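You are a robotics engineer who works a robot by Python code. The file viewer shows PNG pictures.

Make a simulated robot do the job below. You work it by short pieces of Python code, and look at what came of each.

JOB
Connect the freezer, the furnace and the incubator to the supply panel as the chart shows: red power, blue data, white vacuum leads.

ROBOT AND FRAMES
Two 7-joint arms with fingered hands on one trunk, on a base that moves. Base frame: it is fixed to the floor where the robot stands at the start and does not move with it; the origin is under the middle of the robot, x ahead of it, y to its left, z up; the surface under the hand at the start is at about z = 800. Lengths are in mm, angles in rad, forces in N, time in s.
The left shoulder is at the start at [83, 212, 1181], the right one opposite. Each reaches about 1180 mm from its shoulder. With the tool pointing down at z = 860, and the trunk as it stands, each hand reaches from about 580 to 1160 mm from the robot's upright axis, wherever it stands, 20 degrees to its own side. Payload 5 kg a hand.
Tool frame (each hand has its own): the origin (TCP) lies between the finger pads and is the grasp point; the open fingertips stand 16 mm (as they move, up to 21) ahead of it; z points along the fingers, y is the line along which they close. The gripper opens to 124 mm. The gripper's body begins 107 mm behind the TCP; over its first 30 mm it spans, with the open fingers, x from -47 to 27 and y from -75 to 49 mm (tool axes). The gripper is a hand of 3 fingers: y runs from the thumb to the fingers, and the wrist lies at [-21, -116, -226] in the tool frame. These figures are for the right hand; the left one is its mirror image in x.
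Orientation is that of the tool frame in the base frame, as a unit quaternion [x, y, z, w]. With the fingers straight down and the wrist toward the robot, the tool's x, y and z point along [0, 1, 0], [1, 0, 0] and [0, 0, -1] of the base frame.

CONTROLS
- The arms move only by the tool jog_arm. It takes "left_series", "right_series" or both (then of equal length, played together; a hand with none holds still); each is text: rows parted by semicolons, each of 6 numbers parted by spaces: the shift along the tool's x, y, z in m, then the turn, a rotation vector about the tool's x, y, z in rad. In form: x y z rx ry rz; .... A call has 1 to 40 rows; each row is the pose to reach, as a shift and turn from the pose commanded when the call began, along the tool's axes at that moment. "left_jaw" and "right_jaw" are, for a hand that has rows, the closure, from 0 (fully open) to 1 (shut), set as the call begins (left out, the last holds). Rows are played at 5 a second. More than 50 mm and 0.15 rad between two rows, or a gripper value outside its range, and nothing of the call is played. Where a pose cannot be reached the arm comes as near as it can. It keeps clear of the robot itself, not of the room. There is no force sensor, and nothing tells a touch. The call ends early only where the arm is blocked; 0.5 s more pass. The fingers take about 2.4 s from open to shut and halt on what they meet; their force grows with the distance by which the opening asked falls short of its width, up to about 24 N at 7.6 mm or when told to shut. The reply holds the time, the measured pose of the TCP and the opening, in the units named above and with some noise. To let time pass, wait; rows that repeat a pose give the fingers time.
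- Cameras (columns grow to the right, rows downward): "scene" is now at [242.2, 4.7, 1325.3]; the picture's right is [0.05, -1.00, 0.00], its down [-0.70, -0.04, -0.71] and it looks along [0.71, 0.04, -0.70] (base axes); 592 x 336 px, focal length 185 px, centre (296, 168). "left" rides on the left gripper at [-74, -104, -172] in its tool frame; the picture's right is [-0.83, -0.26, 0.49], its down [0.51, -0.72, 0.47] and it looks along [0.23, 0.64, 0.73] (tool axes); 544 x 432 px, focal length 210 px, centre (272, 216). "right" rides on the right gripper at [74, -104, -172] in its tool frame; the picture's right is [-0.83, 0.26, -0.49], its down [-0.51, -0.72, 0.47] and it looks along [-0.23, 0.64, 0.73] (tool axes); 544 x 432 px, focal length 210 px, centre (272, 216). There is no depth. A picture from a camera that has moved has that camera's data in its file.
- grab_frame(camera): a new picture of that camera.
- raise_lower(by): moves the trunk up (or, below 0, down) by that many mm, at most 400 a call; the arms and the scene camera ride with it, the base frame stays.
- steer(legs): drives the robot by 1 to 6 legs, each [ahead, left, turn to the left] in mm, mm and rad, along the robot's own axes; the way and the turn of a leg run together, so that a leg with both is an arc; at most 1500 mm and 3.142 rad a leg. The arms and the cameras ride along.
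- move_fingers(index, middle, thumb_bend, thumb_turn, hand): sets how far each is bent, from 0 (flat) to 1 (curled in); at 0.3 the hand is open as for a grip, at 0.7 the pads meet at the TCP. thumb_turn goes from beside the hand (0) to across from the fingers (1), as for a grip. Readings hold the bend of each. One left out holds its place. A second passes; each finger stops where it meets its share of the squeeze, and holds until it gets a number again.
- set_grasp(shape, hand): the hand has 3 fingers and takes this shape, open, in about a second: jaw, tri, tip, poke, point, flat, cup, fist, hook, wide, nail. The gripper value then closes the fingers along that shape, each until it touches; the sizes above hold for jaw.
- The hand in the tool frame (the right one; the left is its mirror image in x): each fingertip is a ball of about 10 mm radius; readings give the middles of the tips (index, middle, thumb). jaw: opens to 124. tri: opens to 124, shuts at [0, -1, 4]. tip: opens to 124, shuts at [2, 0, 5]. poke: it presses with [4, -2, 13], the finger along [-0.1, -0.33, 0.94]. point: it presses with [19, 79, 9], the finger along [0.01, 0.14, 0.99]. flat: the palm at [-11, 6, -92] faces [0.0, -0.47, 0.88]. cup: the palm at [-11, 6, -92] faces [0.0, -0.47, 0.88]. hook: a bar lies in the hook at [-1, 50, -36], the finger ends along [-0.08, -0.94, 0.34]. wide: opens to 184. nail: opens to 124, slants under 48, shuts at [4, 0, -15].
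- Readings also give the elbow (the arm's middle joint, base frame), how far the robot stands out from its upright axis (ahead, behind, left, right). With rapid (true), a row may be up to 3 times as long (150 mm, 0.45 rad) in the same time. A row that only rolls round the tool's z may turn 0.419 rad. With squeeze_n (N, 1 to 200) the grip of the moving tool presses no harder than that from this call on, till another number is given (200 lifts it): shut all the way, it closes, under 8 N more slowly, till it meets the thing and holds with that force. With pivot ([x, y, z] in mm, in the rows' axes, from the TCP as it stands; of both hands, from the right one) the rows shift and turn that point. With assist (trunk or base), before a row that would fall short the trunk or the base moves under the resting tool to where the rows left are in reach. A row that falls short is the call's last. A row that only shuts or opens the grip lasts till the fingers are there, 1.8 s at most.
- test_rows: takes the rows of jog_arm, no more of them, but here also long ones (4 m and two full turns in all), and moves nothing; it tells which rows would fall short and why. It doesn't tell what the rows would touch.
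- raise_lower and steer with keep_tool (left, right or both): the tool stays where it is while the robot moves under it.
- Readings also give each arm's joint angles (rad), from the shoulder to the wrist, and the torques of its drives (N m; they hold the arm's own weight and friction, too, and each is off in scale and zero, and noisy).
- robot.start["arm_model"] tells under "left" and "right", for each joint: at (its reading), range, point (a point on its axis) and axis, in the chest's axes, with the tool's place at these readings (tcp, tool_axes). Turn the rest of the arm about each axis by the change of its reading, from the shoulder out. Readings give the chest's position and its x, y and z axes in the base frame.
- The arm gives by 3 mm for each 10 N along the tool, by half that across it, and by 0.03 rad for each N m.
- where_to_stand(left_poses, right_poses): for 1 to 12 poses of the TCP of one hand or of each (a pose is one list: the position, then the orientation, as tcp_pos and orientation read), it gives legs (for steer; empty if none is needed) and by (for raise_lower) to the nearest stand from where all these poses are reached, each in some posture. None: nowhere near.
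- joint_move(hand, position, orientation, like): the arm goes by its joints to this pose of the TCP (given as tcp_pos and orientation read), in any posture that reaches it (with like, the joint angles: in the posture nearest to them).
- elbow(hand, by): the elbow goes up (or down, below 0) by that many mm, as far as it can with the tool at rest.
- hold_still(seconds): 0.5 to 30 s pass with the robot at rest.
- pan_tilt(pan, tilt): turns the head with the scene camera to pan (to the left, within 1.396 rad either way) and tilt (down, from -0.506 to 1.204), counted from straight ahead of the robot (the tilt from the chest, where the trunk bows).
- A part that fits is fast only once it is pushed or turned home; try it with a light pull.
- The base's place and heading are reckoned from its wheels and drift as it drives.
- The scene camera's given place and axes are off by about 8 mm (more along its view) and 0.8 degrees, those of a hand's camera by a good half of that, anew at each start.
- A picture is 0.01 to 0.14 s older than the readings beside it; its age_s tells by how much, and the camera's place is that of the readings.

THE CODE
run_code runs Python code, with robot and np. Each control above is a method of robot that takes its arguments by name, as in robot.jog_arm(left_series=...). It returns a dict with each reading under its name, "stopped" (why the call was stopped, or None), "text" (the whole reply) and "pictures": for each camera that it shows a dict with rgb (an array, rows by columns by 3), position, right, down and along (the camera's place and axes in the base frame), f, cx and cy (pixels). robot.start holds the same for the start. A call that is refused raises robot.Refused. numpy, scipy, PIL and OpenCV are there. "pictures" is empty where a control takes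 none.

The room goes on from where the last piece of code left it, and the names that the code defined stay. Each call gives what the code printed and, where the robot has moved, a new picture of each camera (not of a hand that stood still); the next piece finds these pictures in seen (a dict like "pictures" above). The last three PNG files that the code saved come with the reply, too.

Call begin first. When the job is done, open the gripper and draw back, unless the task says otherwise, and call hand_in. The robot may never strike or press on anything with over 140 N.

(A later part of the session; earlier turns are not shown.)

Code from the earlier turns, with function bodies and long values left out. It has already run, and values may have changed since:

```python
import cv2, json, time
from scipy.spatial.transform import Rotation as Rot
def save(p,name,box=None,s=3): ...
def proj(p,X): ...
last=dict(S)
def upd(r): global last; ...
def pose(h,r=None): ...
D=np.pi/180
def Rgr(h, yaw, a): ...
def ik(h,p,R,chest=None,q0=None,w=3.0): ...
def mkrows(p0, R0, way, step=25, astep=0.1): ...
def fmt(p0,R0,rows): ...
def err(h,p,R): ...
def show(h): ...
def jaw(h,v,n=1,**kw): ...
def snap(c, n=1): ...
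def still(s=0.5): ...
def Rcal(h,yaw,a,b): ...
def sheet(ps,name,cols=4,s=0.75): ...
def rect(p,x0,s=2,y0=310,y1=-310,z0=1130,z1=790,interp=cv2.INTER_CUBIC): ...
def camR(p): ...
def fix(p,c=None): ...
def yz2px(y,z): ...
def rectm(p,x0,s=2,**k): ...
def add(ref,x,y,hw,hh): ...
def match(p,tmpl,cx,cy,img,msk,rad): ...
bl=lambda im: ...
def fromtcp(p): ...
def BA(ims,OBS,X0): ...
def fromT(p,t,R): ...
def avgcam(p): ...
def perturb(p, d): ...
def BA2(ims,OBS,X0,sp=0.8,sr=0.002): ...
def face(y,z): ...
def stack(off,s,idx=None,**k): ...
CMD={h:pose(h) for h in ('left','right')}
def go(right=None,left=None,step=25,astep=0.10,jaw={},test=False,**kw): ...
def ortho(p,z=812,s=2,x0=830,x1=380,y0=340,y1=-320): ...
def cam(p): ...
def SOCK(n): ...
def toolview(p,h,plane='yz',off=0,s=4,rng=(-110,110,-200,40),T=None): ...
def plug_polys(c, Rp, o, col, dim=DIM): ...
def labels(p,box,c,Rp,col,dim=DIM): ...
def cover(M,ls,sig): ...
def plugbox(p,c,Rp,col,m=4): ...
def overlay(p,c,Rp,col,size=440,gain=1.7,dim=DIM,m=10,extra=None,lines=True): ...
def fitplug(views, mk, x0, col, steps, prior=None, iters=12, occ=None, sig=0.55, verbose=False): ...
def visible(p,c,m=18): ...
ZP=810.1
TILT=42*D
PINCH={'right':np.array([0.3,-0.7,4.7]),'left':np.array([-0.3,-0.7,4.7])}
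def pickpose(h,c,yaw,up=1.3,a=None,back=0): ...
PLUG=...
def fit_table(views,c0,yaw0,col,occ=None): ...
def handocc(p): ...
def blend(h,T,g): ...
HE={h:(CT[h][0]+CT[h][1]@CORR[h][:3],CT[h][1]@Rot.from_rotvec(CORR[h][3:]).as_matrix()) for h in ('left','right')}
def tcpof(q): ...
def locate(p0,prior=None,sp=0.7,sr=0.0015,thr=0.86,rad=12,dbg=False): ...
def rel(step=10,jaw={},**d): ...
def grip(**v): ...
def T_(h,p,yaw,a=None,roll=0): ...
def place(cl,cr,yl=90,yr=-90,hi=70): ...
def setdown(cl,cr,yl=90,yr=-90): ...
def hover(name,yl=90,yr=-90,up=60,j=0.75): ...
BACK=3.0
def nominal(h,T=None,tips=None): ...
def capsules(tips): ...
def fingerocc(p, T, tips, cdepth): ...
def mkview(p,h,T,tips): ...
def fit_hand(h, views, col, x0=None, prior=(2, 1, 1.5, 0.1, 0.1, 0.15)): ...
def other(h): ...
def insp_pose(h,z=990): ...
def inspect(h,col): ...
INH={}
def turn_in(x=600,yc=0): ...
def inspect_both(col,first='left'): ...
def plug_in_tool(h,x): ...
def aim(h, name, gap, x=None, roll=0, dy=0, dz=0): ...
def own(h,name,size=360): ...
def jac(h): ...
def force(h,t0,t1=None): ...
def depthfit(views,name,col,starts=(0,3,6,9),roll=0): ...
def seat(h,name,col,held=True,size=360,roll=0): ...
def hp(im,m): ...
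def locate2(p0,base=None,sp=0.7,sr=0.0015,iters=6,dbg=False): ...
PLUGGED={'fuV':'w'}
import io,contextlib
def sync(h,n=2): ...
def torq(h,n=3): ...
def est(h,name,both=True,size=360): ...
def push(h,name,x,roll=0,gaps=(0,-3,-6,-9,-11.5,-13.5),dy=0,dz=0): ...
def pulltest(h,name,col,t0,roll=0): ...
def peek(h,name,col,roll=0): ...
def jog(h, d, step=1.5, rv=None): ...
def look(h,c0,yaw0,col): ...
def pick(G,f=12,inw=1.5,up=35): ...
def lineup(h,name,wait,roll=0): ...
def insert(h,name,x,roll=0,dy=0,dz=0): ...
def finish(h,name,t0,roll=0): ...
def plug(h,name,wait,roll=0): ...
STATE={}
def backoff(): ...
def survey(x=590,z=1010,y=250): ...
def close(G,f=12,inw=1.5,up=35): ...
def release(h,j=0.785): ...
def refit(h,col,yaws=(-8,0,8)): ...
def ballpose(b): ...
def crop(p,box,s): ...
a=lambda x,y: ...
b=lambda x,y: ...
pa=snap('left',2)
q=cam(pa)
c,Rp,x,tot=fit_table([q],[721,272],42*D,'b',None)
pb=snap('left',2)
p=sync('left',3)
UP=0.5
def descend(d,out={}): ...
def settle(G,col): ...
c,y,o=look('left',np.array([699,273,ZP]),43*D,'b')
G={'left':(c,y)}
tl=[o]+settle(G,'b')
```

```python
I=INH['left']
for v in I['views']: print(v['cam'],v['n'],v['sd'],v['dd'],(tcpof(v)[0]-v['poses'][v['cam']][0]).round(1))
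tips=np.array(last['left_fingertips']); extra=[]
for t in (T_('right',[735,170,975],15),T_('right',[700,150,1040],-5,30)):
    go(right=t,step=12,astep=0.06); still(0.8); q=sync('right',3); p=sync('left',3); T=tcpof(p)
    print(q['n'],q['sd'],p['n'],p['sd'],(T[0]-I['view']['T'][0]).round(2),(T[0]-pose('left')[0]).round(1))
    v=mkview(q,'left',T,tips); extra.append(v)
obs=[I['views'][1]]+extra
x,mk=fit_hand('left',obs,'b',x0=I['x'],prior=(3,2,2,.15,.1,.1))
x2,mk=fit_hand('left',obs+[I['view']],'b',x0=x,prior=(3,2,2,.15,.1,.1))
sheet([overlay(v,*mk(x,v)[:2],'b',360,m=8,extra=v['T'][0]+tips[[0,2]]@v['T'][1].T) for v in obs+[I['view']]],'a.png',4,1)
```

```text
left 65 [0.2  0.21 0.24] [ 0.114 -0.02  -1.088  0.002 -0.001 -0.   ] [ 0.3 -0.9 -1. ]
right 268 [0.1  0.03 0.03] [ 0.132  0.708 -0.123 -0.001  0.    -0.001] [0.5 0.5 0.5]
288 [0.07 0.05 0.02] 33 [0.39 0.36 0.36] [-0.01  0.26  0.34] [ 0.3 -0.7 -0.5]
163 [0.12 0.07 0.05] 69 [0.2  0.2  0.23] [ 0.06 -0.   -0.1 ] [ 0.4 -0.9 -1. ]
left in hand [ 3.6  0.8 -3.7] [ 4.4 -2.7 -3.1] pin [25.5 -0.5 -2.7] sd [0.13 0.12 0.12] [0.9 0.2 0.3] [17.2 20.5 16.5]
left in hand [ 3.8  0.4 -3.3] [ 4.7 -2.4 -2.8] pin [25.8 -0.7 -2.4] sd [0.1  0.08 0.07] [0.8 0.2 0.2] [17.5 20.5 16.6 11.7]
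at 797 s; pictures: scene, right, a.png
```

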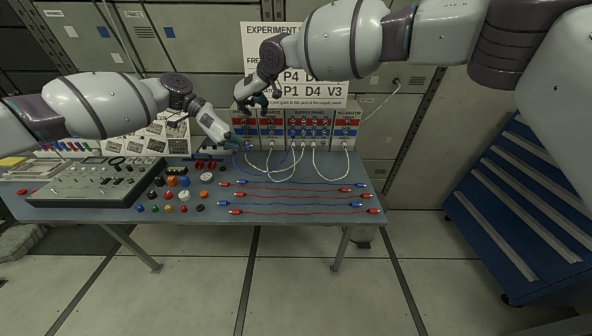

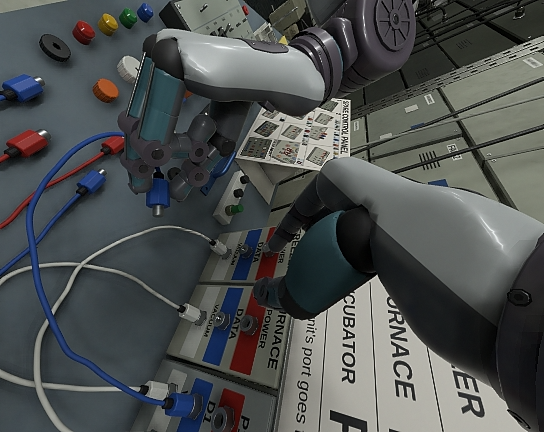

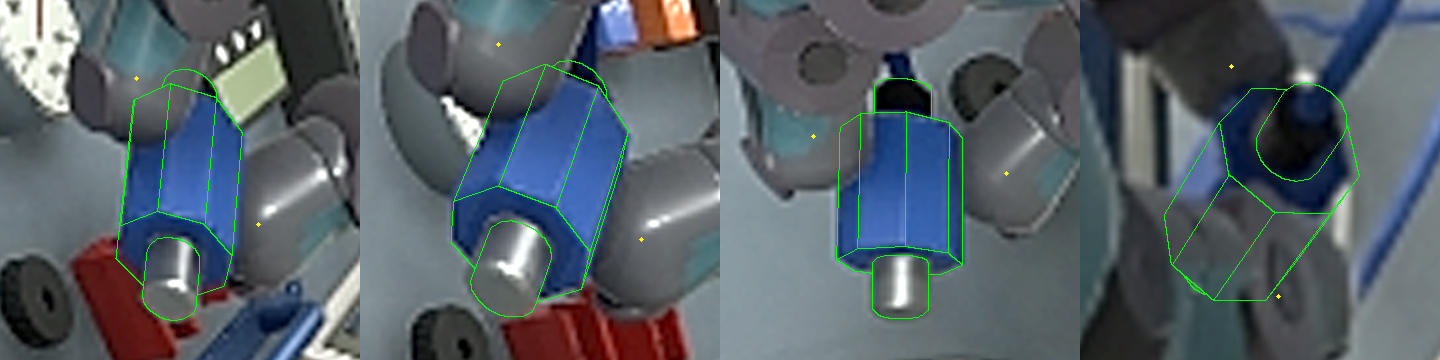

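```python
I['x']=(x+x2)/2
def ownturn(h,v,tips=None):
    # the plug may only turn about the pinch: pitch and yaw from the hand's own picture
    I=INH[h]; x0=I['x']; Rl=Rgr(h,0,TILT).T; piv=np.array([-BACK,0,1.])
    def X(a):
        Q=Rot.from_rotvec([0,a[0],a[1]]); return np.r_[piv+Q.apply(x0[:3]-piv)+[a[2],0,0],(Q*Rot.from_rotvec(x0[3:])).as_rotvec()]
    a,sd,tot=fitplug([v],lambda a,p:I['mk'](X(a),p),[0,0,0],I['col'],[.02,.02,.3],prior=[.15,.15,.01],occ=lambda p:p['occ'],iters=8)
    return a[:2],X
def est(h,name,size=300):
    p=sync(h,3); T=tcpof(p); tips=np.array(last[h+'_fingertips']); I=INH[h]; v=mkview(p,h,T,tips)
    a0,X=ownturn(h,I['view']); a,_=ownturn(h,v); d=a-a0; I['a_now']=a
    x=X(np.r_[d*0.6,0]); c,Rp,_=I['mk'](x,v); s=SOCK(name)
    print(h,'n',p['n'],'turn',(d/D).round(1),'(base',(a0/D).round(1),') tips',((tips-I['tips'])[[0,2]].mean(0)).round(1),'tip-mouth',(c+Rp[:,0]*22.9-s).round(1))
    tl=[overlay(I['view'],*I['mk'](I['x'],I['view'])[:2],I['col'],size,m=10,gain=2.2),overlay(v,*I['mk'](I['x'],v)[:2],I['col'],size,m=10,gain=2.2)]
    q=sync(other(h),3); vq=mkview(q,h,T,tips)
    if visible(q,c-[15,0,0],5): tl.append(overlay(vq,*I['mk'](I['x'],vq)[:2],I['col'],size,m=10,gain=2.2,extra=[s]))
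    return x,tl
h='left';nm='frD'
go(right=T_('right',[710,60,990],0),step=20); go(left=[T_('left',[630,215,960],-20)],step=15,astep=0.07)
x,tl=lineup(h,nm,T_('right',[730,70,965],0))
sheet(tl,'a.png',3,1.3)
```

```text
left n 89 turn [ 4.2 -1.1] (base [2.1 2.2] ) tips [ 1.4  0.6 -0.7] tip-mouth [-8.8 -0.4 -1.2]
left n 86 turn [3.4 1.5] (base [2.1 2.2] ) tips [ 1.4  0.6 -0.7] tip-mouth [-2.7  0.4  0.2]
at 808 s; pictures: scene, right, left, a.png
```

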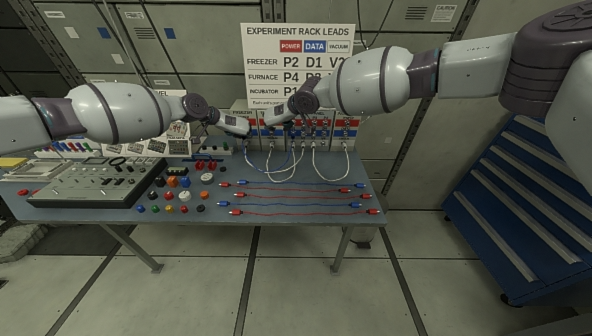

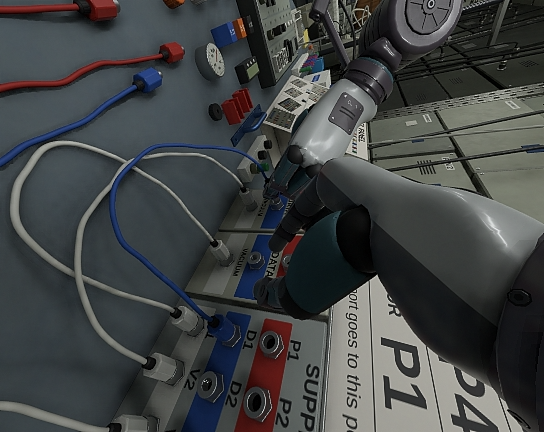

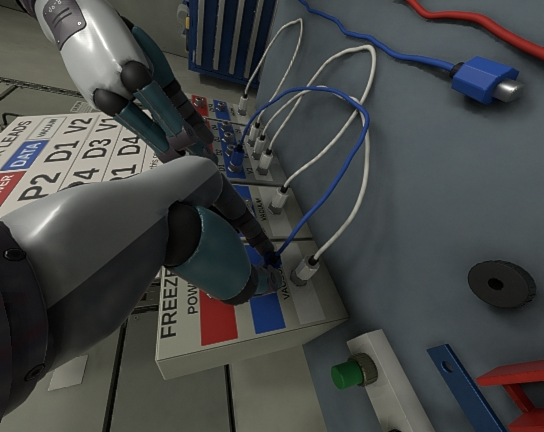

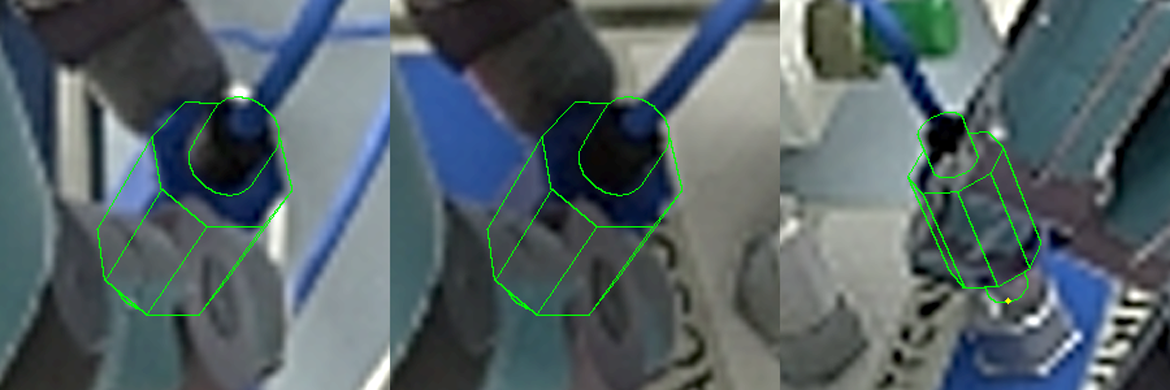

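```python
def bootshift(h,p,ref=None):
    # shift of the boot in the hand's own picture since the reference, as mm across the plug (y, z)
    I=INH[h]; ref=ref or I['view']; c,Rp,_=I['mk'](I['x'],I['view']); b=c-Rp[:,0]*18.5; u=proj(I['view'],b)
    k=6; r=6.5; S_=int(r*k); rad=5*k
    def up(im,half): 
        a=cv2.warpAffine(im,np.array([[k,0,(0.5-u[0])*k+half],[0,k,(0.5-u[1])*k+half]]),(2*half+1,2*half+1),flags=cv2.INTER_CUBIC)
        return np.sqrt(a.astype(np.float32)+2)
    tm=up(ref['rgb'],S_); im=up(p['rgb'],S_+rad); m=np.zeros(tm.shape,np.float32); cv2.circle(m,(S_,S_),S_,(1,1,1),-1)
    cc=cv2.matchTemplate(im,tm,cv2.TM_CCOEFF_NORMED,mask=m); _,mx,_,(i,j)=cv2.minMaxLoc(np.nan_to_num(cc))
    du=np.array([i-rad,j-rad])/k; A_=np.stack([proj(I['view'],b+Rp[:,1])-u,proj(I['view'],b+Rp[:,2])-u],1)
    return np.linalg.solve(A_,du),mx
def est(h,name,size=300):
    p=sync(h,3); T=tcpof(p); tips=np.array(last[h+'_fingertips']); I=INH[h]; v=mkview(p,h,T,tips)
    d,mx=bootshift(h,p); x=I['x'].copy()
    if mx>0.8:
        dd=np.sign(d)*np.maximum(np.abs(d)-0.3,0)*0.7; a=np.array([0,dd[1],-dd[0]])/15.; piv=np.array([-BACK,0,1.]); Q=Rot.from_rotvec(a)
        x=np.r_[piv+Q.apply(x[:3]-piv),(Q*Rot.from_rotvec(x[3:])).as_rotvec()]
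    c,Rp,_=I['mk'](x,v); s=SOCK(name)
    print(h,'n',p['n'],'boot shift',d.round(2),round(mx,2),'tips',((tips-I['tips'])[[0,2]].mean(0)).round(1),'tip-mouth',(c+Rp[:,0]*22.9-s).round(1))
    tl=[overlay(w,*I['mk'](I['x'],w)[:2],I['col'],size,m=10,gain=2.2) for w in (I['view'],v)]
    return x,tl
def insert(h,name,x,roll=0,dy=0,dz=0,nmax=18):
    col=INH[h]['col']; go(**{h:aim(h,name,2,x,roll,dy,dz)},step=2); t0=torq(h,2); ref=sync(h,3)
    line=aim(h,name,0,x,roll,dy,dz)[0]; e=line-CMD[h][0]; e[0]=0; firm=False; done=0; tl=[]; s=1 if h=='right' else -1; snapped=False; fmax=0; advp=-2
    for i in range(nmax):
        jog(h,np.array([1.8,0,0])+e+(np.array([0,-0.12*s,-0.2]) if i>0 else 0),step=1.3); f=force(h,t0,torq(h,1))
        p=locate2(snap(h,2)); T=tcpof(p); adv=T[0][0]-line[0]; e=np.clip((line-T[0])*0.7,-1.,1.); e[0]=0
        d,mx=bootshift(h,p,ref); tips=np.array(last[h+'_fingertips']); v=mkview(p,h,T,tips)
        print('adv %.1f e %s f %s boot %s %.2f'%(adv,e[1:].round(1),f,d.round(1),mx))
        tl=[overlay(w,*INH[h]['mk'](x,mkview(w,h,tcpof(w),tips))[:2],col,300,gain=2.2) for w in (ref,p)]
        bad=None
        if adv<4.3 and f[0]>8.5: bad='early resistance'
        if adv<8.5 and np.linalg.norm(d)>2.6: bad='plug turns in the pinch'
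        if np.linalg.norm(tips[0]-tips[2])<27: bad='pinch is empty'
        if adv<8.5 and f[0]>17: bad='no snap'
        if bad:
            print('STOP:',bad); jog(h,-(CMD[h][0]-T[0]),step=2); still(); sync(h); return False,t0,tl
        if adv>4.8 and f[0]>5 and not firm: grip(**{h:1.0},squeeze_n=17); firm=True
        if adv>9.5 and f[0]>14: done+=1
        if done>=2 or f[0]>18.5 or adv>15: break
    jog(h,-(CMD[h][0]-T[0])*0.9,step=2); still(); sync(h)
    return done>0,t0,tl
def finish(h,name,t0,roll=0):
    col=INH[h]['col']; grip(**{h:1.0},squeeze_n=5); fs=[]
    for i in range(3): jog(h,[-2,0,0]); fs.append(float(force(h,t0,torq(h,1))[0]))
    print('pull',fs); g,tl=peek(h,name,col,roll*D); tips=np.array(last[h+'_fingertips'])
    if -1.8<g<1.8 and fs[-1]<-2 and np.linalg.norm(tips[0]-tips[2])>30:
        jog(h,[2.5,0,0]); release(h); PLUGGED[name]=col
    return g,tl
x,tl=est(h,nm)
ok,t0,t1=insert(h,nm,x)
sheet(tl+t1,'a.png',4,1)
```

```text
left n 86 boot shift [0.01 0.18] 0.82 tips [ 1.4  0.6 -0.7] tip-mouth [-2.5 -0.1  1.2]
adv 0.0 e [-0.1  0. ] f [-0.4 -0.1  0.8] boot [ 0. -0.] 0.99
adv 1.0 e [-0.2 -0. ] f [1.3 0.2 1. ] boot [-0.2  0.3] 0.95
adv 2.6 e [-0.2 -0.1] f [ 2.8 -0.6 -0.4] boot [-0.8 -0.3] 0.94
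adv 3.5 e [-0.2 -0. ] f [ 4.5 -1.  -0.4] boot [-1.  -0.6] 0.94
adv 5.2 e [ 0.1 -0.2] f [ 7.   0.1 -1.5] boot [-1.7 -0.2] 0.93
adv 6.2 e [ 0.2 -0.1] f [ 8.5 -0.6 -1. ] boot [-2.3 -0.8] 0.95
adv 7.1 e [ 0.  -0.1] f [10.   1.6 -0.9] boot [-2.3 -1. ] 0.95
adv 7.6 e [ 0.  -0.1] f [10.9  1.  -0.7] boot [-2.3 -1. ] 0.96
adv 10.8 e [-0.   0.5] f [10.9 -0.5 -3.5] boot [-2.1 -1.2] 0.97
adv 11.7 e [-0.2  0.2] f [ 9.4  1.8 -0.3] boot [-2.1 -1.2] 0.96
adv 12.2 e [-0.2  0.2] f [12.8  2.7  1.3] boot [-2.2 -1.5] 0.96
adv 12.8 e [-0.1 -0. ] f [15.4 -0.5 -1.3] boot [-2.4 -2.1] 0.95
adv 13.5 e [ 0.  -0.2] f [19.7 -0.9 -1.9] boot [-2.6 -2.7] 0.96
at 828 s; pictures: scene, left, a.png
```

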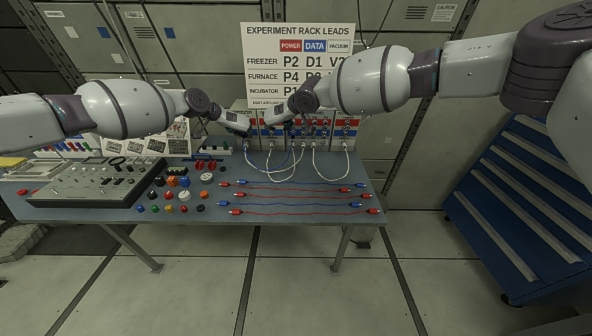

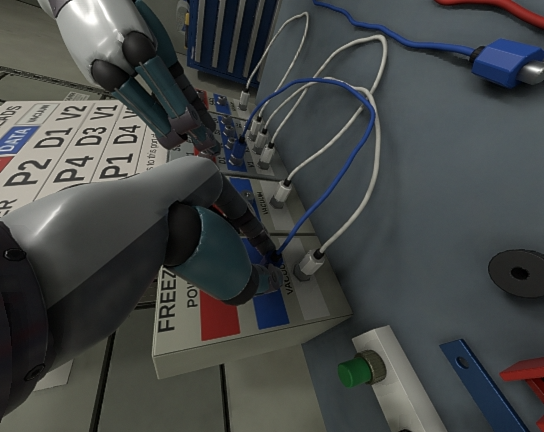

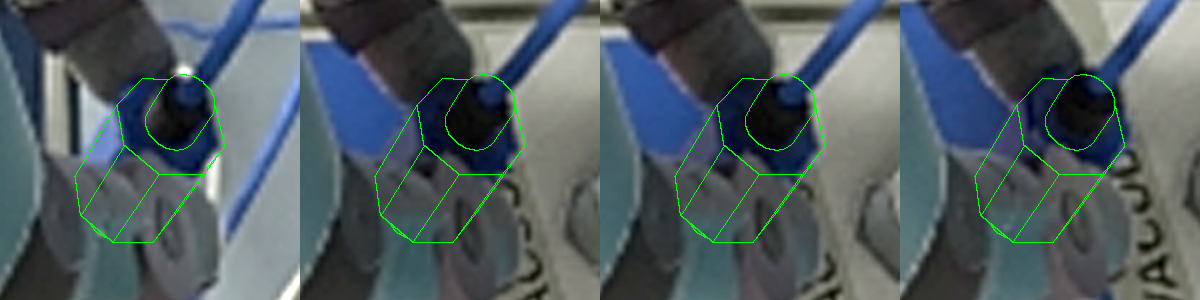

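```python
g,tl=finish(h,nm,t0); print(nm in PLUGGED)
def check(names,views):
    tl=[]
    for n_ in names:
        vs=[v for v in views if visible(v,SOCK(n_)-[22,0,0],8)]
        if not vs: print(n_,'not seen'); continue
        x,mk=depthfit(vs,n_,PLUGGED[n_],starts=(0,4)); v=min(vs,key=lambda v:np.linalg.norm(v['position']-SOCK(n_)))
        tl.append(overlay(v,*mk(np.r_[0.6,0,0,x[3],0,0],v)[:2],PLUGGED[n_],240,gain=2.0))
    return tl
if nm in PLUGGED:
    backoff(); SV=survey(); sheet(check(['frD','D1','frV','fuV','V1','V2','V3','inV'],SV),'a.png',4,1)
```

```text
pull [2.5, -2.6, -4.1]
lag [-4.1 -0.2  0.4]
frD gap -0.4 +- 0.54 tilt [0.9 0.3] roll 4 off [-0.   0.1] [ 5.6 15.8]
open tips [-2.  24.   5.2] [ -0.2 -23.5   2.6]
True
frD gap 0.5 +- 0.45 tilt [-0.6 -0.5] roll 5 off [ 0. -0.] [15.4]
D1 gap 0.6 +- 0.2 tilt [-0.8 -0. ] roll -6 off [0. 0.] [11.5 16.9]
frV gap 1.4 +- 0.5 tilt [-0.7 -0.2] roll -3 off [0.1 0. ] [13.8]
fuV gap 0.7 +- 0.14 tilt [-0.5 -0.2] roll 5 off [0.1 0.2] [ 9.3 13.2]
V1 gap 0.7 +- 0.15 tilt [-0.8 -0.6] roll -4 off [0.  0.1] [ 8.9 14. ]
V2 gap 0.4 +- 0.15 tilt [-0.7 -0.4] roll -4 off [0.  0.2] [ 9.9 14.4]
V3 gap 0.5 +- 0.16 tilt [0.2 0. ] roll 6 off [0.1 0.2] [ 9.8 13.4]
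inV gap -0.3 +- 0.4 tilt [-0.7  0.4] roll -3 off [-0.  0.] [13.7]
at 844 s; pictures: scene, right, left, map.png, a.png
```

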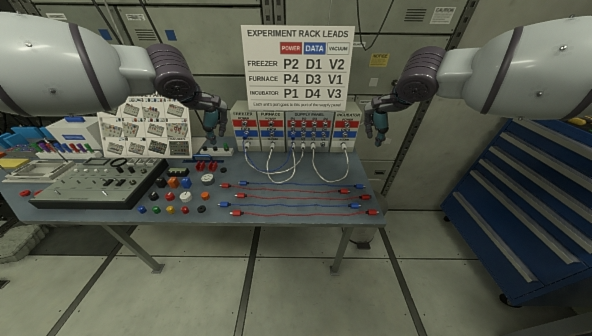

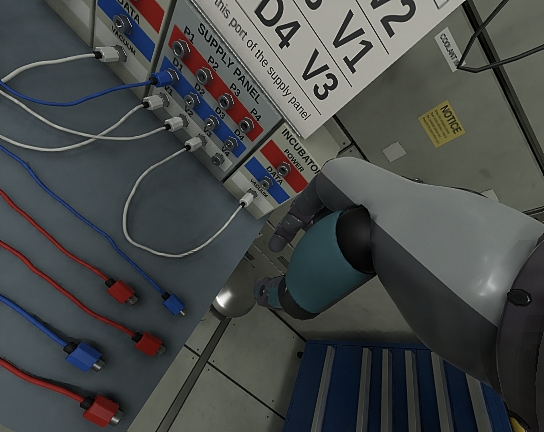

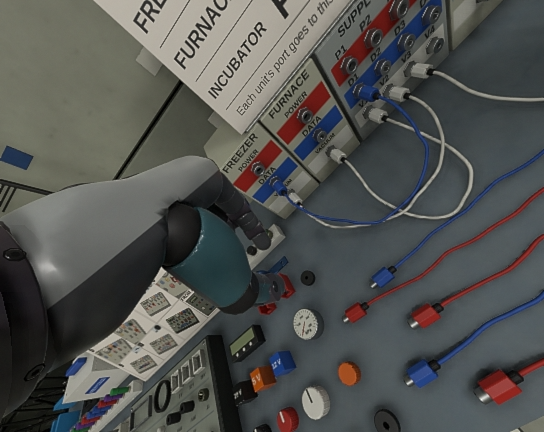

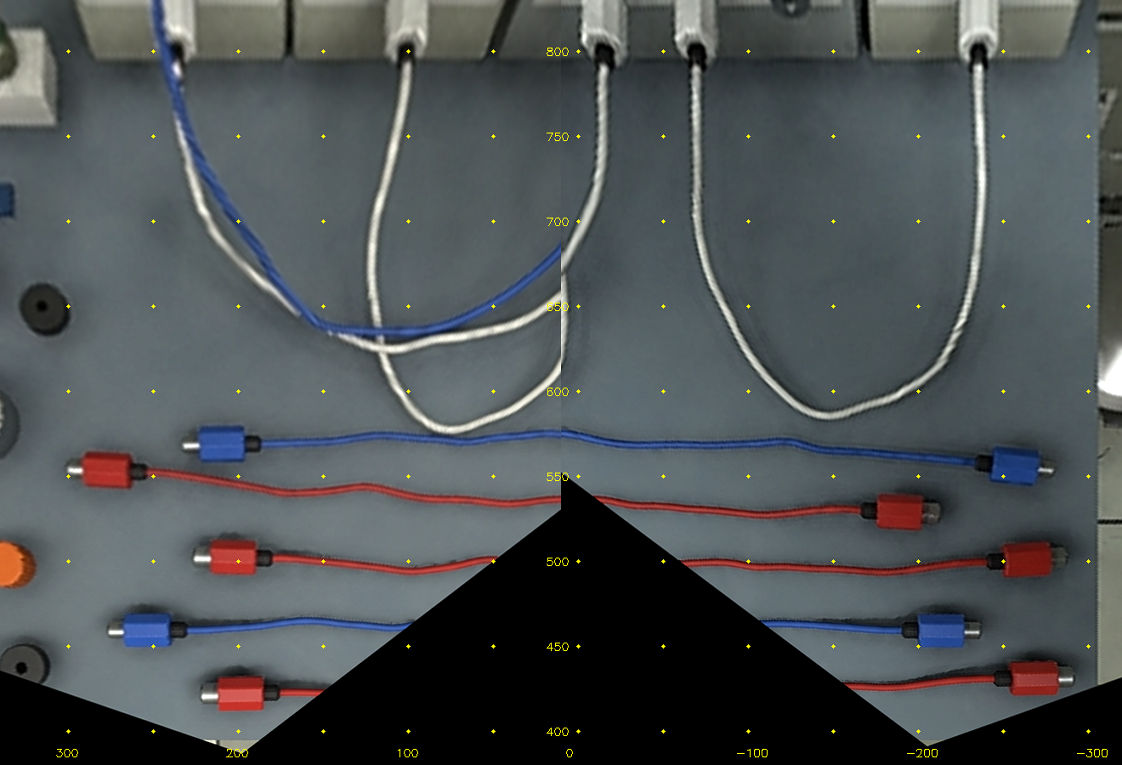

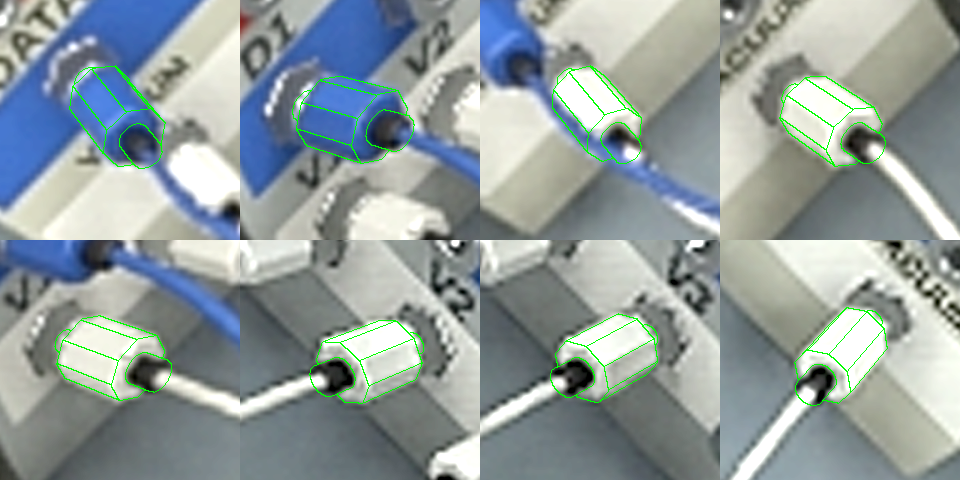

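```python
BACK=2.0
PLUG['b2']=((569,210),(555,-257))
G=hover('b2',90,-93,70)
cl,yl=G['left']; cr,yr=G['right']
go(left=pickpose('left',cl+[10,0,0],yl,35,back=40),right=pickpose('right',cr,yr,35,back=BACK),step=15)
go(left=pickpose('left',cl+[10,0,0],yl,1.5,back=40),right=pickpose('right',cr,yr,10,back=BACK),step=8)
go(left=[pickpose('left',cl+[-1,0,0],yl,1.2,back=36),pickpose('left',cl,yl,1.2,back=BACK)],right=pickpose('right',cr,yr,2.5,back=BACK),step=5)
tl=settle(G,'b'); sheet(tl,'b.png',2,1)
for h in G: print(last[h+'_fingertips'],err(h,*CMD[h]))
```

```text
left n 327 plug [568.2 208.3 810.1] yaw 89.6 [4.9]
right n 295 plug [ 555.5 -255.1  810.1] yaw -96.5 [6.9]
31.5 29.1
left refit [-0.8 -1.4  0. ] -0.7
right refit [-0.5 -0.4  0. ] -0.4
[[-1.3, 24.7, 5.4], [14.0, -3.7, -56.8], [0.4, -26.0, 4.5]] (array([ 0.1, -0.4, -1.9]), array([ 0.004, -0.   ,  0.004]))
[[0.1, 25.6, 4.9], [-12.0, -4.2, -57.3], [-0.1, -27.3, 4.7]] (array([ 1.1, -1.6, -1.2]), array([0.007, 0.006, 0.001]))
at 855 s; pictures: scene, right, left, a.png, b.png
```

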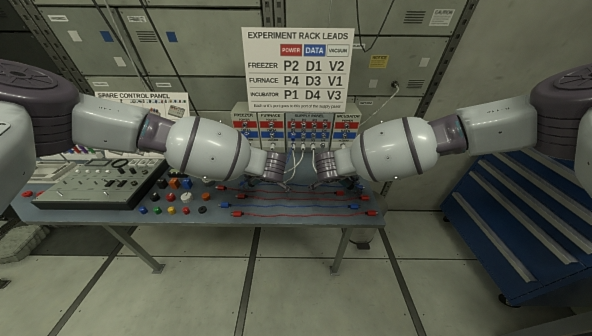

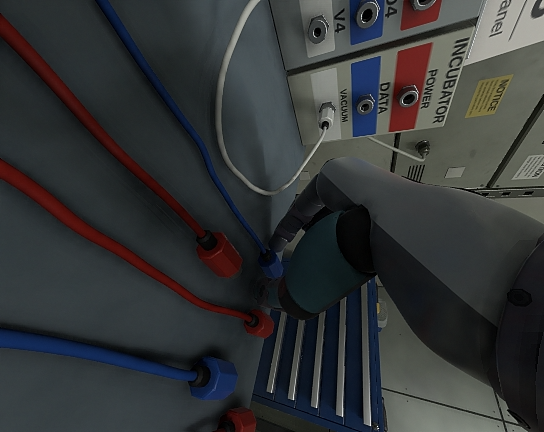

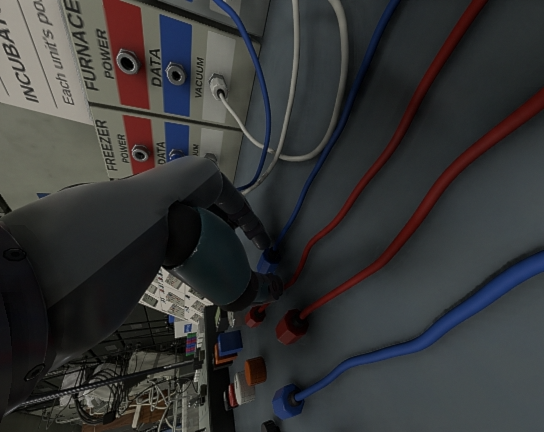

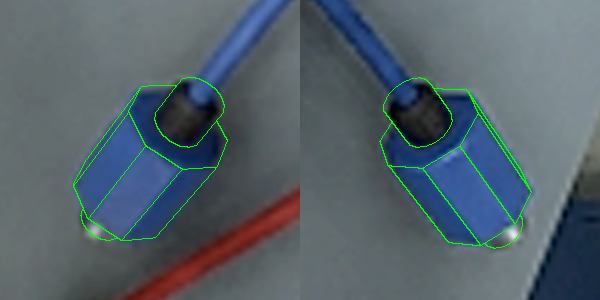

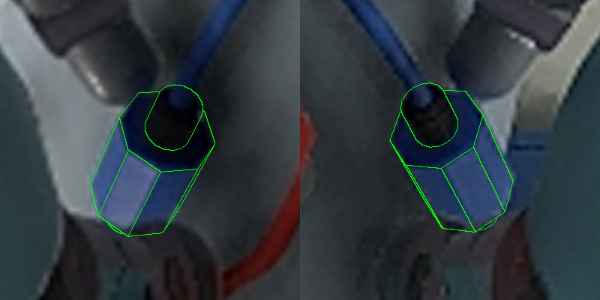

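```python
still()
for h in G:
    p=locate2(snap(h,2)); T=tcpof(p); print(h,(T[0]-CMD[h][0]).round(1),(T[0]+np.array(last[h+'_fingertips'])[[0,2]]@T[1].T-G[h][0]).round(1).tolist())
close(G)
rel(left=[-45,0,10],right=[-35,0,10],step=10)
rel(left=[0,-12,70],right=[0,12,70],step=15)
def inspect(h,col):
    # two views from the other hand, one from the hand itself
    k=other(h); s=1 if h=='right' else -1; still(0.8); p=sync(h,3); q1=sync(k,3)
    T=tcpof(p); tips=np.array(last[h+'_fingertips']); back=CMD[k]
    go(**{k:T_(k,back[0]+[-25,-s*45,60],s*5,30)},step=15,astep=0.07); still(0.8); q2=sync(k,3); p2=sync(h,3); T2=tcpof(p2)
    Tm=((T[0]+T2[0])/2,Rot.from_matrix([T[1],T2[1]]).mean().as_matrix())
    own_=mkview(p2,h,Tm,tips); own_['position']=Tm[0]+Tm[1]@HE[h][0]; own_['right'],own_['down'],own_['along']=(Tm[1]@HE[h][1]).T
    obs=[mkview(q,h,Tm,tips) for q in (q1,q2)]
    print(h,'n',p['n'],q1['n'],q2['n'],'dT',(T2[0]-T[0]).round(1),'boot',tips[0],tips[2])
    x0=np.r_[1,Rgr(h,0,TILT)[1]@((tips[0]+tips[2])/2),-2.5,0,-0.07,0]
    xa,mk=fit_hand(h,obs,col,x0=x0,prior=(2.5,1.2,2,.15,.1,.1))
    x,mk=fit_hand(h,obs+[own_],col,x0=xa,prior=(2.5,1.2,2,.15,.1,.1))
    INH[h]=dict(x=(x+xa)/2,mk=mk,view=own_,views=obs,tips=tips,col=col)
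    go(**{k:back},step=20,astep=0.08)
    return [overlay(v,*mk(INH[h]['x'],v)[:2],col,240,m=8) for v in obs+[own_]]
def insp_pose(h,z=1000):
    s=1 if h=='right' else -1
    return {other(h):T_(other(h),[715,s*90,z+20],0),h:T_(h,[570,-s*10,z],s*58)}
def inspect_both(col,first='left'):
    tiles=[]
    for h in (other(first),first):
        s=1 if h=='right' else -1; P=insp_pose(h)
        go(**{h:[T_(h,[590,-s*100,1005],s*20),P[h]],other(h):[T_(other(h),[640,s*120,1020],0),P[other(h)]]},step=22,astep=0.08)
        tiles+=inspect(h,col)
        go(**{h:T_(h,[590,-s*110,1005],s*10),other(h):T_(other(h),[640,s*120,1020],0)},step=22,astep=0.08)
    sheet(tiles,'b.png',6,1)
turn_in(570,0)
inspect_both('b','right')
```

```text
left [0.1 0.9 0.8] [[25.3, -1.0, 0.6], [-25.7, 0.1, 3.9]]
right [-0.5  0.8  1.4] [[25.1, -1.1, 2.5], [-27.4, 5.3, 2.4]]
left [[-2.1, 14.8, 6.2], [12.9, -3.3, -70.9], [0.8, -19.9, 4.4]]
right [[1.6, 17.3, 6.3], [-11.5, -3.7, -70.1], [-0.4, -17.4, 4.0]]
left n 27 271 138 dT [ 0.1 -0.1 -0.5] boot [-1.5 14.7  6.8] [  1.  -19.6   5.4]
left in hand [ 2.6  1.5 -3.1] [ 5.5 -3.7 -0.6] pin [24.6  1.3 -1.7] sd [0.13 0.14 0.16] [0.8 0.4 0.4] [22.1 24.1]
left in hand [ 2.6  1.4 -3. ] [ 5.3 -3.7 -0.2] pin [24.6  1.2 -1.6] sd [0.12 0.08 0.08] [0.8 0.3 0.3] [22.1 24.   7.3]
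right n 32 258 145 dT [ 0.1 -0.1 -0.2] boot [ 1.9 18.   5.5] [  0.6 -17.4   4.2]
right in hand [ 0.8  0.4 -2.6] [-3.1 -4.   0.1] pin [22.8  0.4 -1. ] sd [0.17 0.16 0.2 ] [1.2 0.5 0.4] [15.5 21.6]
right in hand [ 1.   0.5 -2.3] [-4.4 -3.6 -0.1] pin [22.9  0.5 -0.9] sd [0.12 0.09 0.08] [0.9 0.4 0.3] [15.5 21.7 12.3]
at 893 s; pictures: scene, right, left, b.png
```

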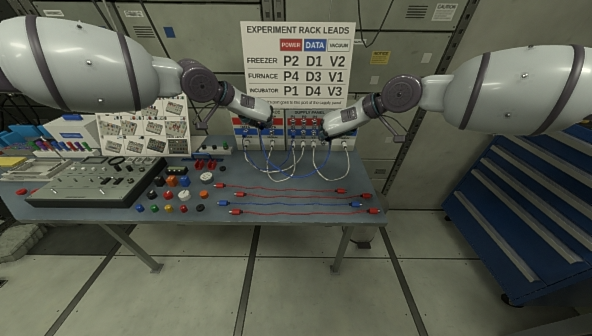

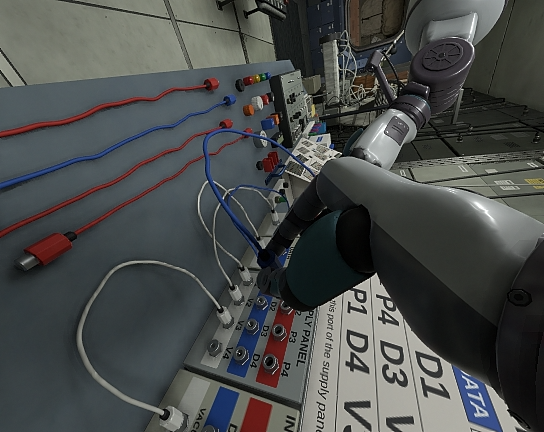

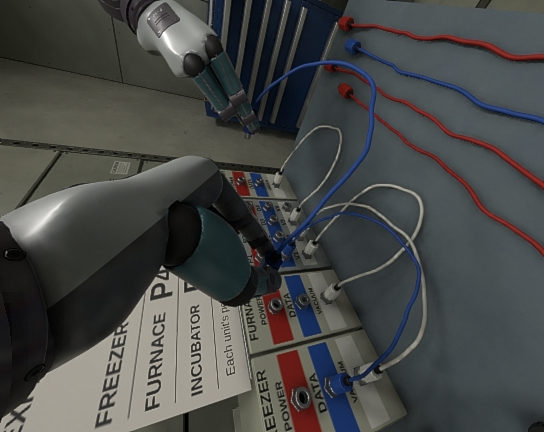

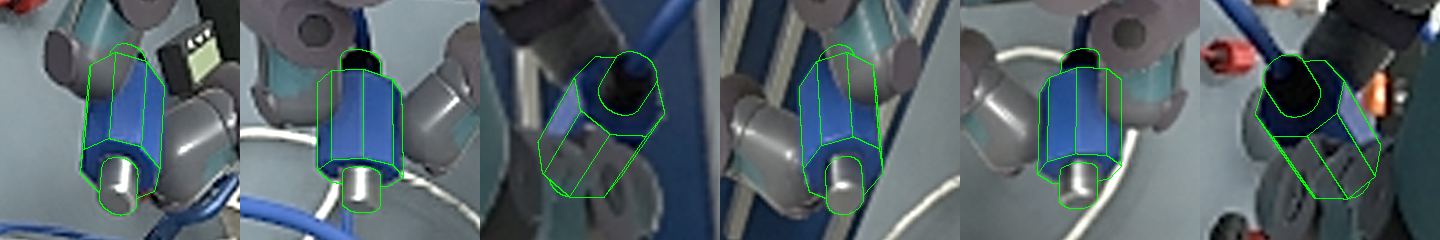

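```python
UP=1.2
def insert(h,name,x,roll=0,dy=0,dz=0,nmax=18):
    col=INH[h]['col']; go(**{h:aim(h,name,2,x,roll,dy,dz)},step=2); t0=torq(h,2); ref=sync(h,3)
    line=aim(h,name,0,x,roll,dy,dz)[0]; e=line-CMD[h][0]; e[0]=0; firm=False; done=0; tl=[]; s=1 if h=='right' else -1
    for i in range(nmax):
        jog(h,np.array([1.8,0,0])+e+(np.array([0,-0.12*s,-0.2]) if i>0 else 0),step=1.3); f=force(h,t0,torq(h,1))
        p=locate2(snap(h,2)); T=tcpof(p); adv=T[0][0]-line[0]; e=np.clip((line-T[0])*0.7,-1.,1.); e[0]=0
        d,mx=bootshift(h,p,ref); tips=np.array(last[h+'_fingertips'])
        print('adv %.1f f %s boot %s %.2f'%(adv,f,d.round(1),mx))
        tl=[overlay(w,*INH[h]['mk'](x,mkview(w,h,tcpof(w),tips))[:2],col,300,gain=2.2) for w in (ref,p)]
        bad=None
        if adv<4.0 and f[0]>8.5: bad='early resistance'
        if adv<8.5 and np.linalg.norm(d)>(2.6 if adv<5 else 3.5): bad='plug turns in the pinch'
        if np.linalg.norm(tips[0]-tips[2])<27: bad='pinch is empty'
        if adv<8.5 and f[0]>16.5: bad='no snap'
        if bad:
            print('STOP:',bad); jog(h,-(CMD[h][0]-T[0]),step=2); still(); sync(h); return False,t0,tl
        if adv>4.8 and f[0]>5 and not firm: grip(**{h:1.0},squeeze_n=17); firm=True
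        if adv>9.5 and f[0]>14: done+=1
        if done>=2 or f[0]>18.5 or adv>15: break
    jog(h,-(CMD[h][0]-T[0])*0.9,step=2); still(); sync(h)
    return done>0,t0,tl
def plug(h,name,wait,roll=0):
    x,tl=lineup(h,name,wait,roll)
    ok,t0,t1=insert(h,name,x,roll); g=9
    if ok: g,t1=finish(h,name,t0,roll)
    sheet([cv2.resize(t,(240,240)) for t in tl+t1],name+'.png',4,1)
    STATE[name]=dict(x=x,t0=t0,ok=ok,g=g)
    print('==',name,'OK' if name in PLUGGED else 'NOT DONE')
    return name in PLUGGED
plug('right','D3',T_('left',[715,110,950],0))
```

```text
right n 228 boot shift [ 0.21 -0.59] 0.88 tips [ 0.6  0.3 -1.1] tip-mouth [-7.6 -0.4  0.8]
right n 226 boot shift [ 0.41 -0.46] 0.87 tips [ 0.6  0.3 -1.1] tip-mouth [-3.2 -0.1 -0.9]
adv -0.0 f [-0.6 -0.3  0.6] boot [-0.  0.] 0.97
adv 1.3 f [ 0.6 -1.   0.9] boot [ 0.  -0.2] 0.94
adv 2.4 f [ 1.  -0.9  0.8] boot [ 0.4 -0.1] 0.92
adv 3.6 f [ 3.1 -1.3  0.5] boot [ 1.  -0.6] 0.92
adv 5.4 f [ 4.7 -1.3  0.9] boot [ 1.2 -0.3] 0.93
adv 6.3 f [ 6.5 -2.   1.2] boot [ 1.2 -0.3] 0.95
adv 7.5 f [ 9.7 -0.8  0.2] boot [ 1.  -1.2] 0.92
adv 8.1 f [10.6 -0.4 -0. ] boot [ 1.  -1.2] 0.93
adv 8.7 f [12.5 -1.1 -0.8] boot [ 1.2 -1.4] 0.94
adv 12.5 f [ 8.8  0.  -0.5] boot [ 1. -1.] 0.91
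adv 12.8 f [12.7 -1.  -1.6] boot [ 1.4 -1.3] 0.89
adv 13.4 f [16.6 -1.1 -1.8] boot [ 1.6 -1.7] 0.87
adv 13.6 f [18.4 -1.9 -2.7] boot [ 1.8 -1.7] 0.87
pull [2.7, -1.9, -6.1]
lag [-3.7  0.6  0.7]
D3 gap -0.5 +- 0.53 tilt [0.1 0.2] roll -6 off [-0.  0.] [5.9]
open tips [ 1.8 23.3  4.2] [  0.2 -24.3   3.9]
== D3 OK
at 933 s; pictures: scene, right, left, D3.png
```

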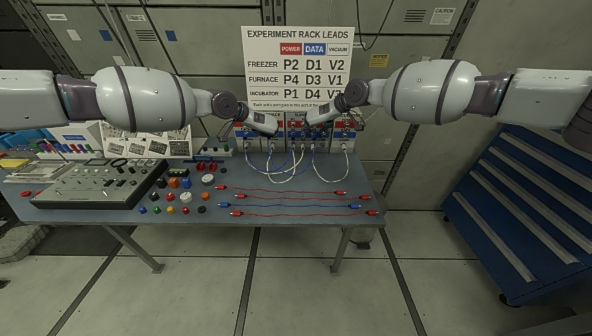

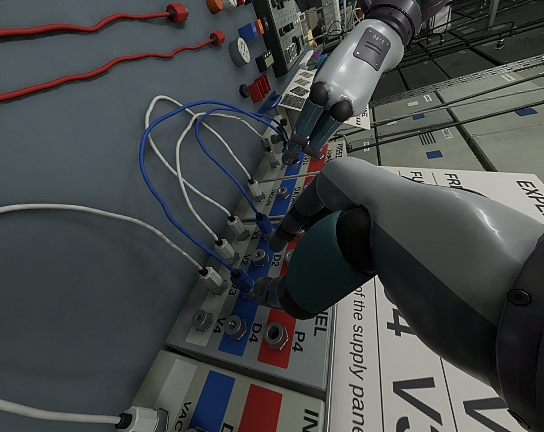

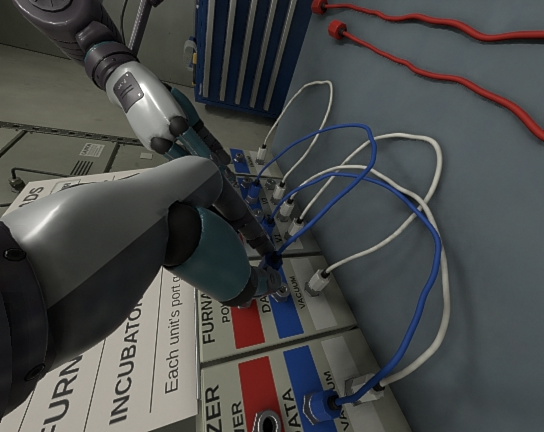

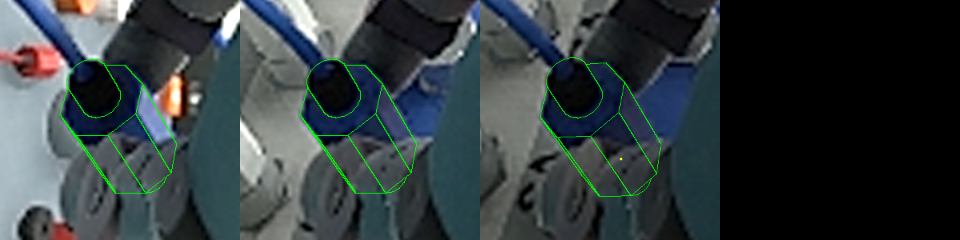

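```python
if plug('left','fuD',T_('right',[730,-50,975],0)):
    backoff(); SV=survey(540,1020,250); check(['fuD','D3'],SV)
```

```text
left n 231 boot shift [ 0.55 -0.61] 0.72 tips [-0.5  0.3 -0.9] tip-mouth [-8.2 -0.2  0.3]
left n 225 boot shift [ 0.33 -1.02] 0.75 tips [-0.3 -0.3 -0.8] tip-mouth [-2.8 -0.  -0.2]
adv -1.1 f [0.2 0.6 0.1] boot [ 0. -0.] 0.98
adv 0.9 f [ 0.5 -0.2  0.3] boot [-0.4  0.3] 0.95
adv 1.9 f [1.1 0.4 1.3] boot [-0.6  0.2] 0.93
adv 3.7 f [ 3.4 -0.5 -0.4] boot [-0.6 -0.3] 0.95
adv 5.1 f [ 5.1  0.4 -0.3] boot [-0.4 -0.3] 0.94
adv 5.8 f [5.3 0.7 0.9] boot [-0.8  0.6] 0.95
adv 7.0 f [11.3  1.6 -0.7] boot [-1.1  0.7] 0.91
adv 7.6 f [11.4  0.7 -0. ] boot [-1.6  0.2] 0.92
adv 10.4 f [8.7 1.5 0.2] boot [-1.3  0.5] 0.92
adv 11.7 f [11.   0.2 -0.6] boot [-1.5  0.4] 0.91
adv 11.9 f [11.6  0.4  0.2] boot [-1.5  0.4] 0.90
adv 12.5 f [17.   2.  -2.2] boot [-2.  -0.4] 0.94
adv 13.1 f [19.3  2.  -0.9] boot [-2.4 -0.9] 0.90
pull [0.5, -2.8, -6.5]
lag [-3.9 -0.3  0.5]
fuD gap 0.5 +- 0.52 tilt [ 0.5 -0.2] roll 5 off [-0.  0.] [ 6.8 15.8]
open tips [-1.1 24.1  6.2] [ -0.7 -23.8   1.9]
== fuD OK
fuD gap -0.1 +- 0.21 tilt [-2.4 -1.4] roll 6 off [0. 0.] [15.3 19.2]
D3 gap 0.6 +- 0.26 tilt [-0.5  0.3] roll -4 off [-0.   0.1] [14.6 17. ]
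at 974 s; pictures: scene, right, left, fuD.png, map.png
```

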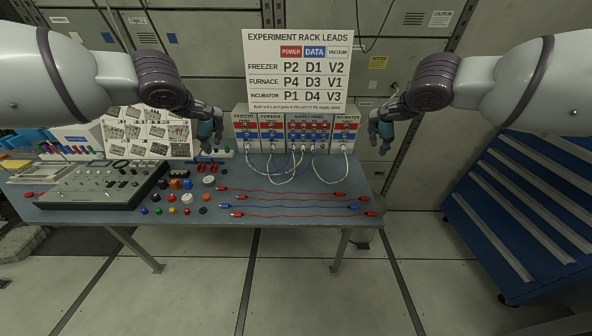

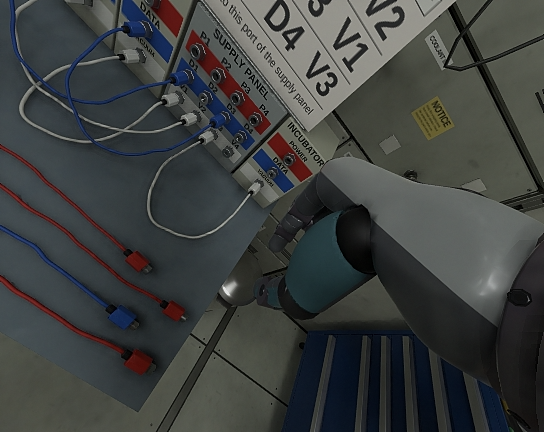

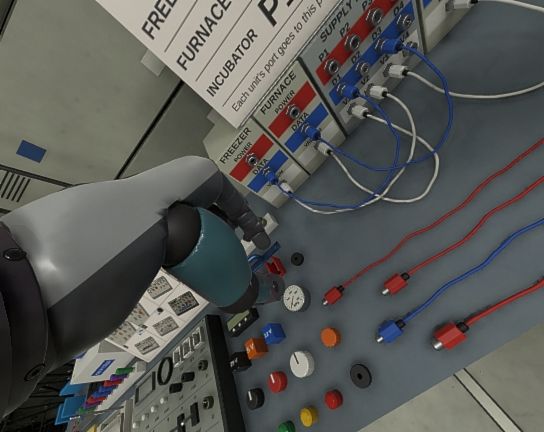

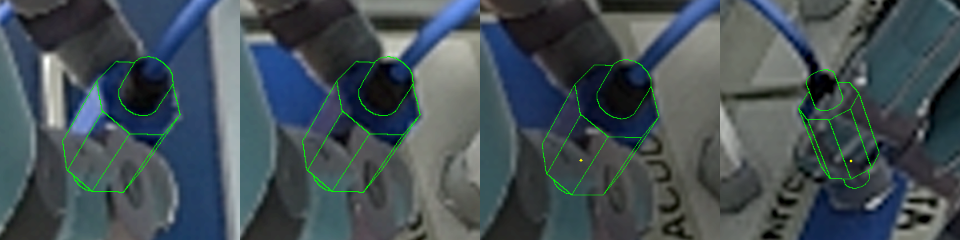

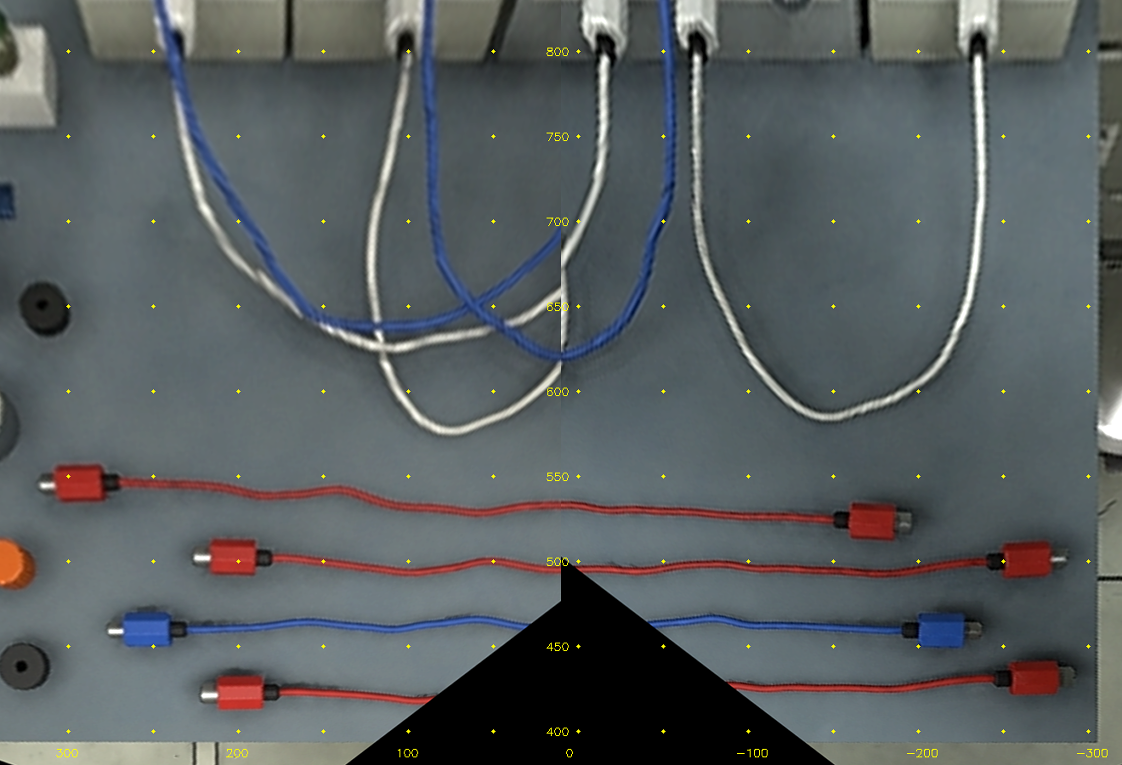

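```python
PLUG['b3']=((459,253),(459,-214))
go(left=pickpose('left',PLUG['b3'][0],90*D),right=pickpose('right',PLUG['b3'][1],-90*D),test=True)
G=hover('b3',90,-90,60,0.785)
print(last['left_fingertips'],last['right_fingertips']); show('left'); show('right')
```

```text
every row is in reach
left fingertips at the last pose, as now bent (base frame): [[486.0, 252.0, 812.0], [455.0, 222.0, 866.0], [434.0, 252.0, 814.0]]
right fingertips at the last pose, as now bent (base frame): [[484.0, -213.0, 811.0], [454.0, -183.0, 867.0], [433.0, -214.0, 813.0]]
left n 195 plug [458.8 252.2 810.1] yaw 89.6 [4.7]
right n 205 plug [ 459.2 -212.8  810.1] yaw -89.6 [5.2]
28.1 26.3
[[-1.5, 22.9, 4.8], [13.3, -4.4, -56.2], [0.0, -24.6, 4.1]] [[2.0, 22.2, 5.2], [-12.5, -3.9, -56.4], [0.1, -24.5, 4.3]]
left [461.3, 249.1, 875.3] [0.663, 0.658, 0.251, -0.253] open 28.1 q [2.32, 0.698, -2.187, 2.164, 0.716, -1.689, 1.328] el [260.4, 495.8, 1265.2]
right [459.5, -213.5, 875.1] [0.661, 0.661, -0.252, 0.253] open 26.3 q [2.349, 0.588, -2.217, 2.145, 0.785, -1.695, 1.412] el [286.5, -455.3, 1285.3]
at 978 s; pictures: scene, right, left, a.png
```

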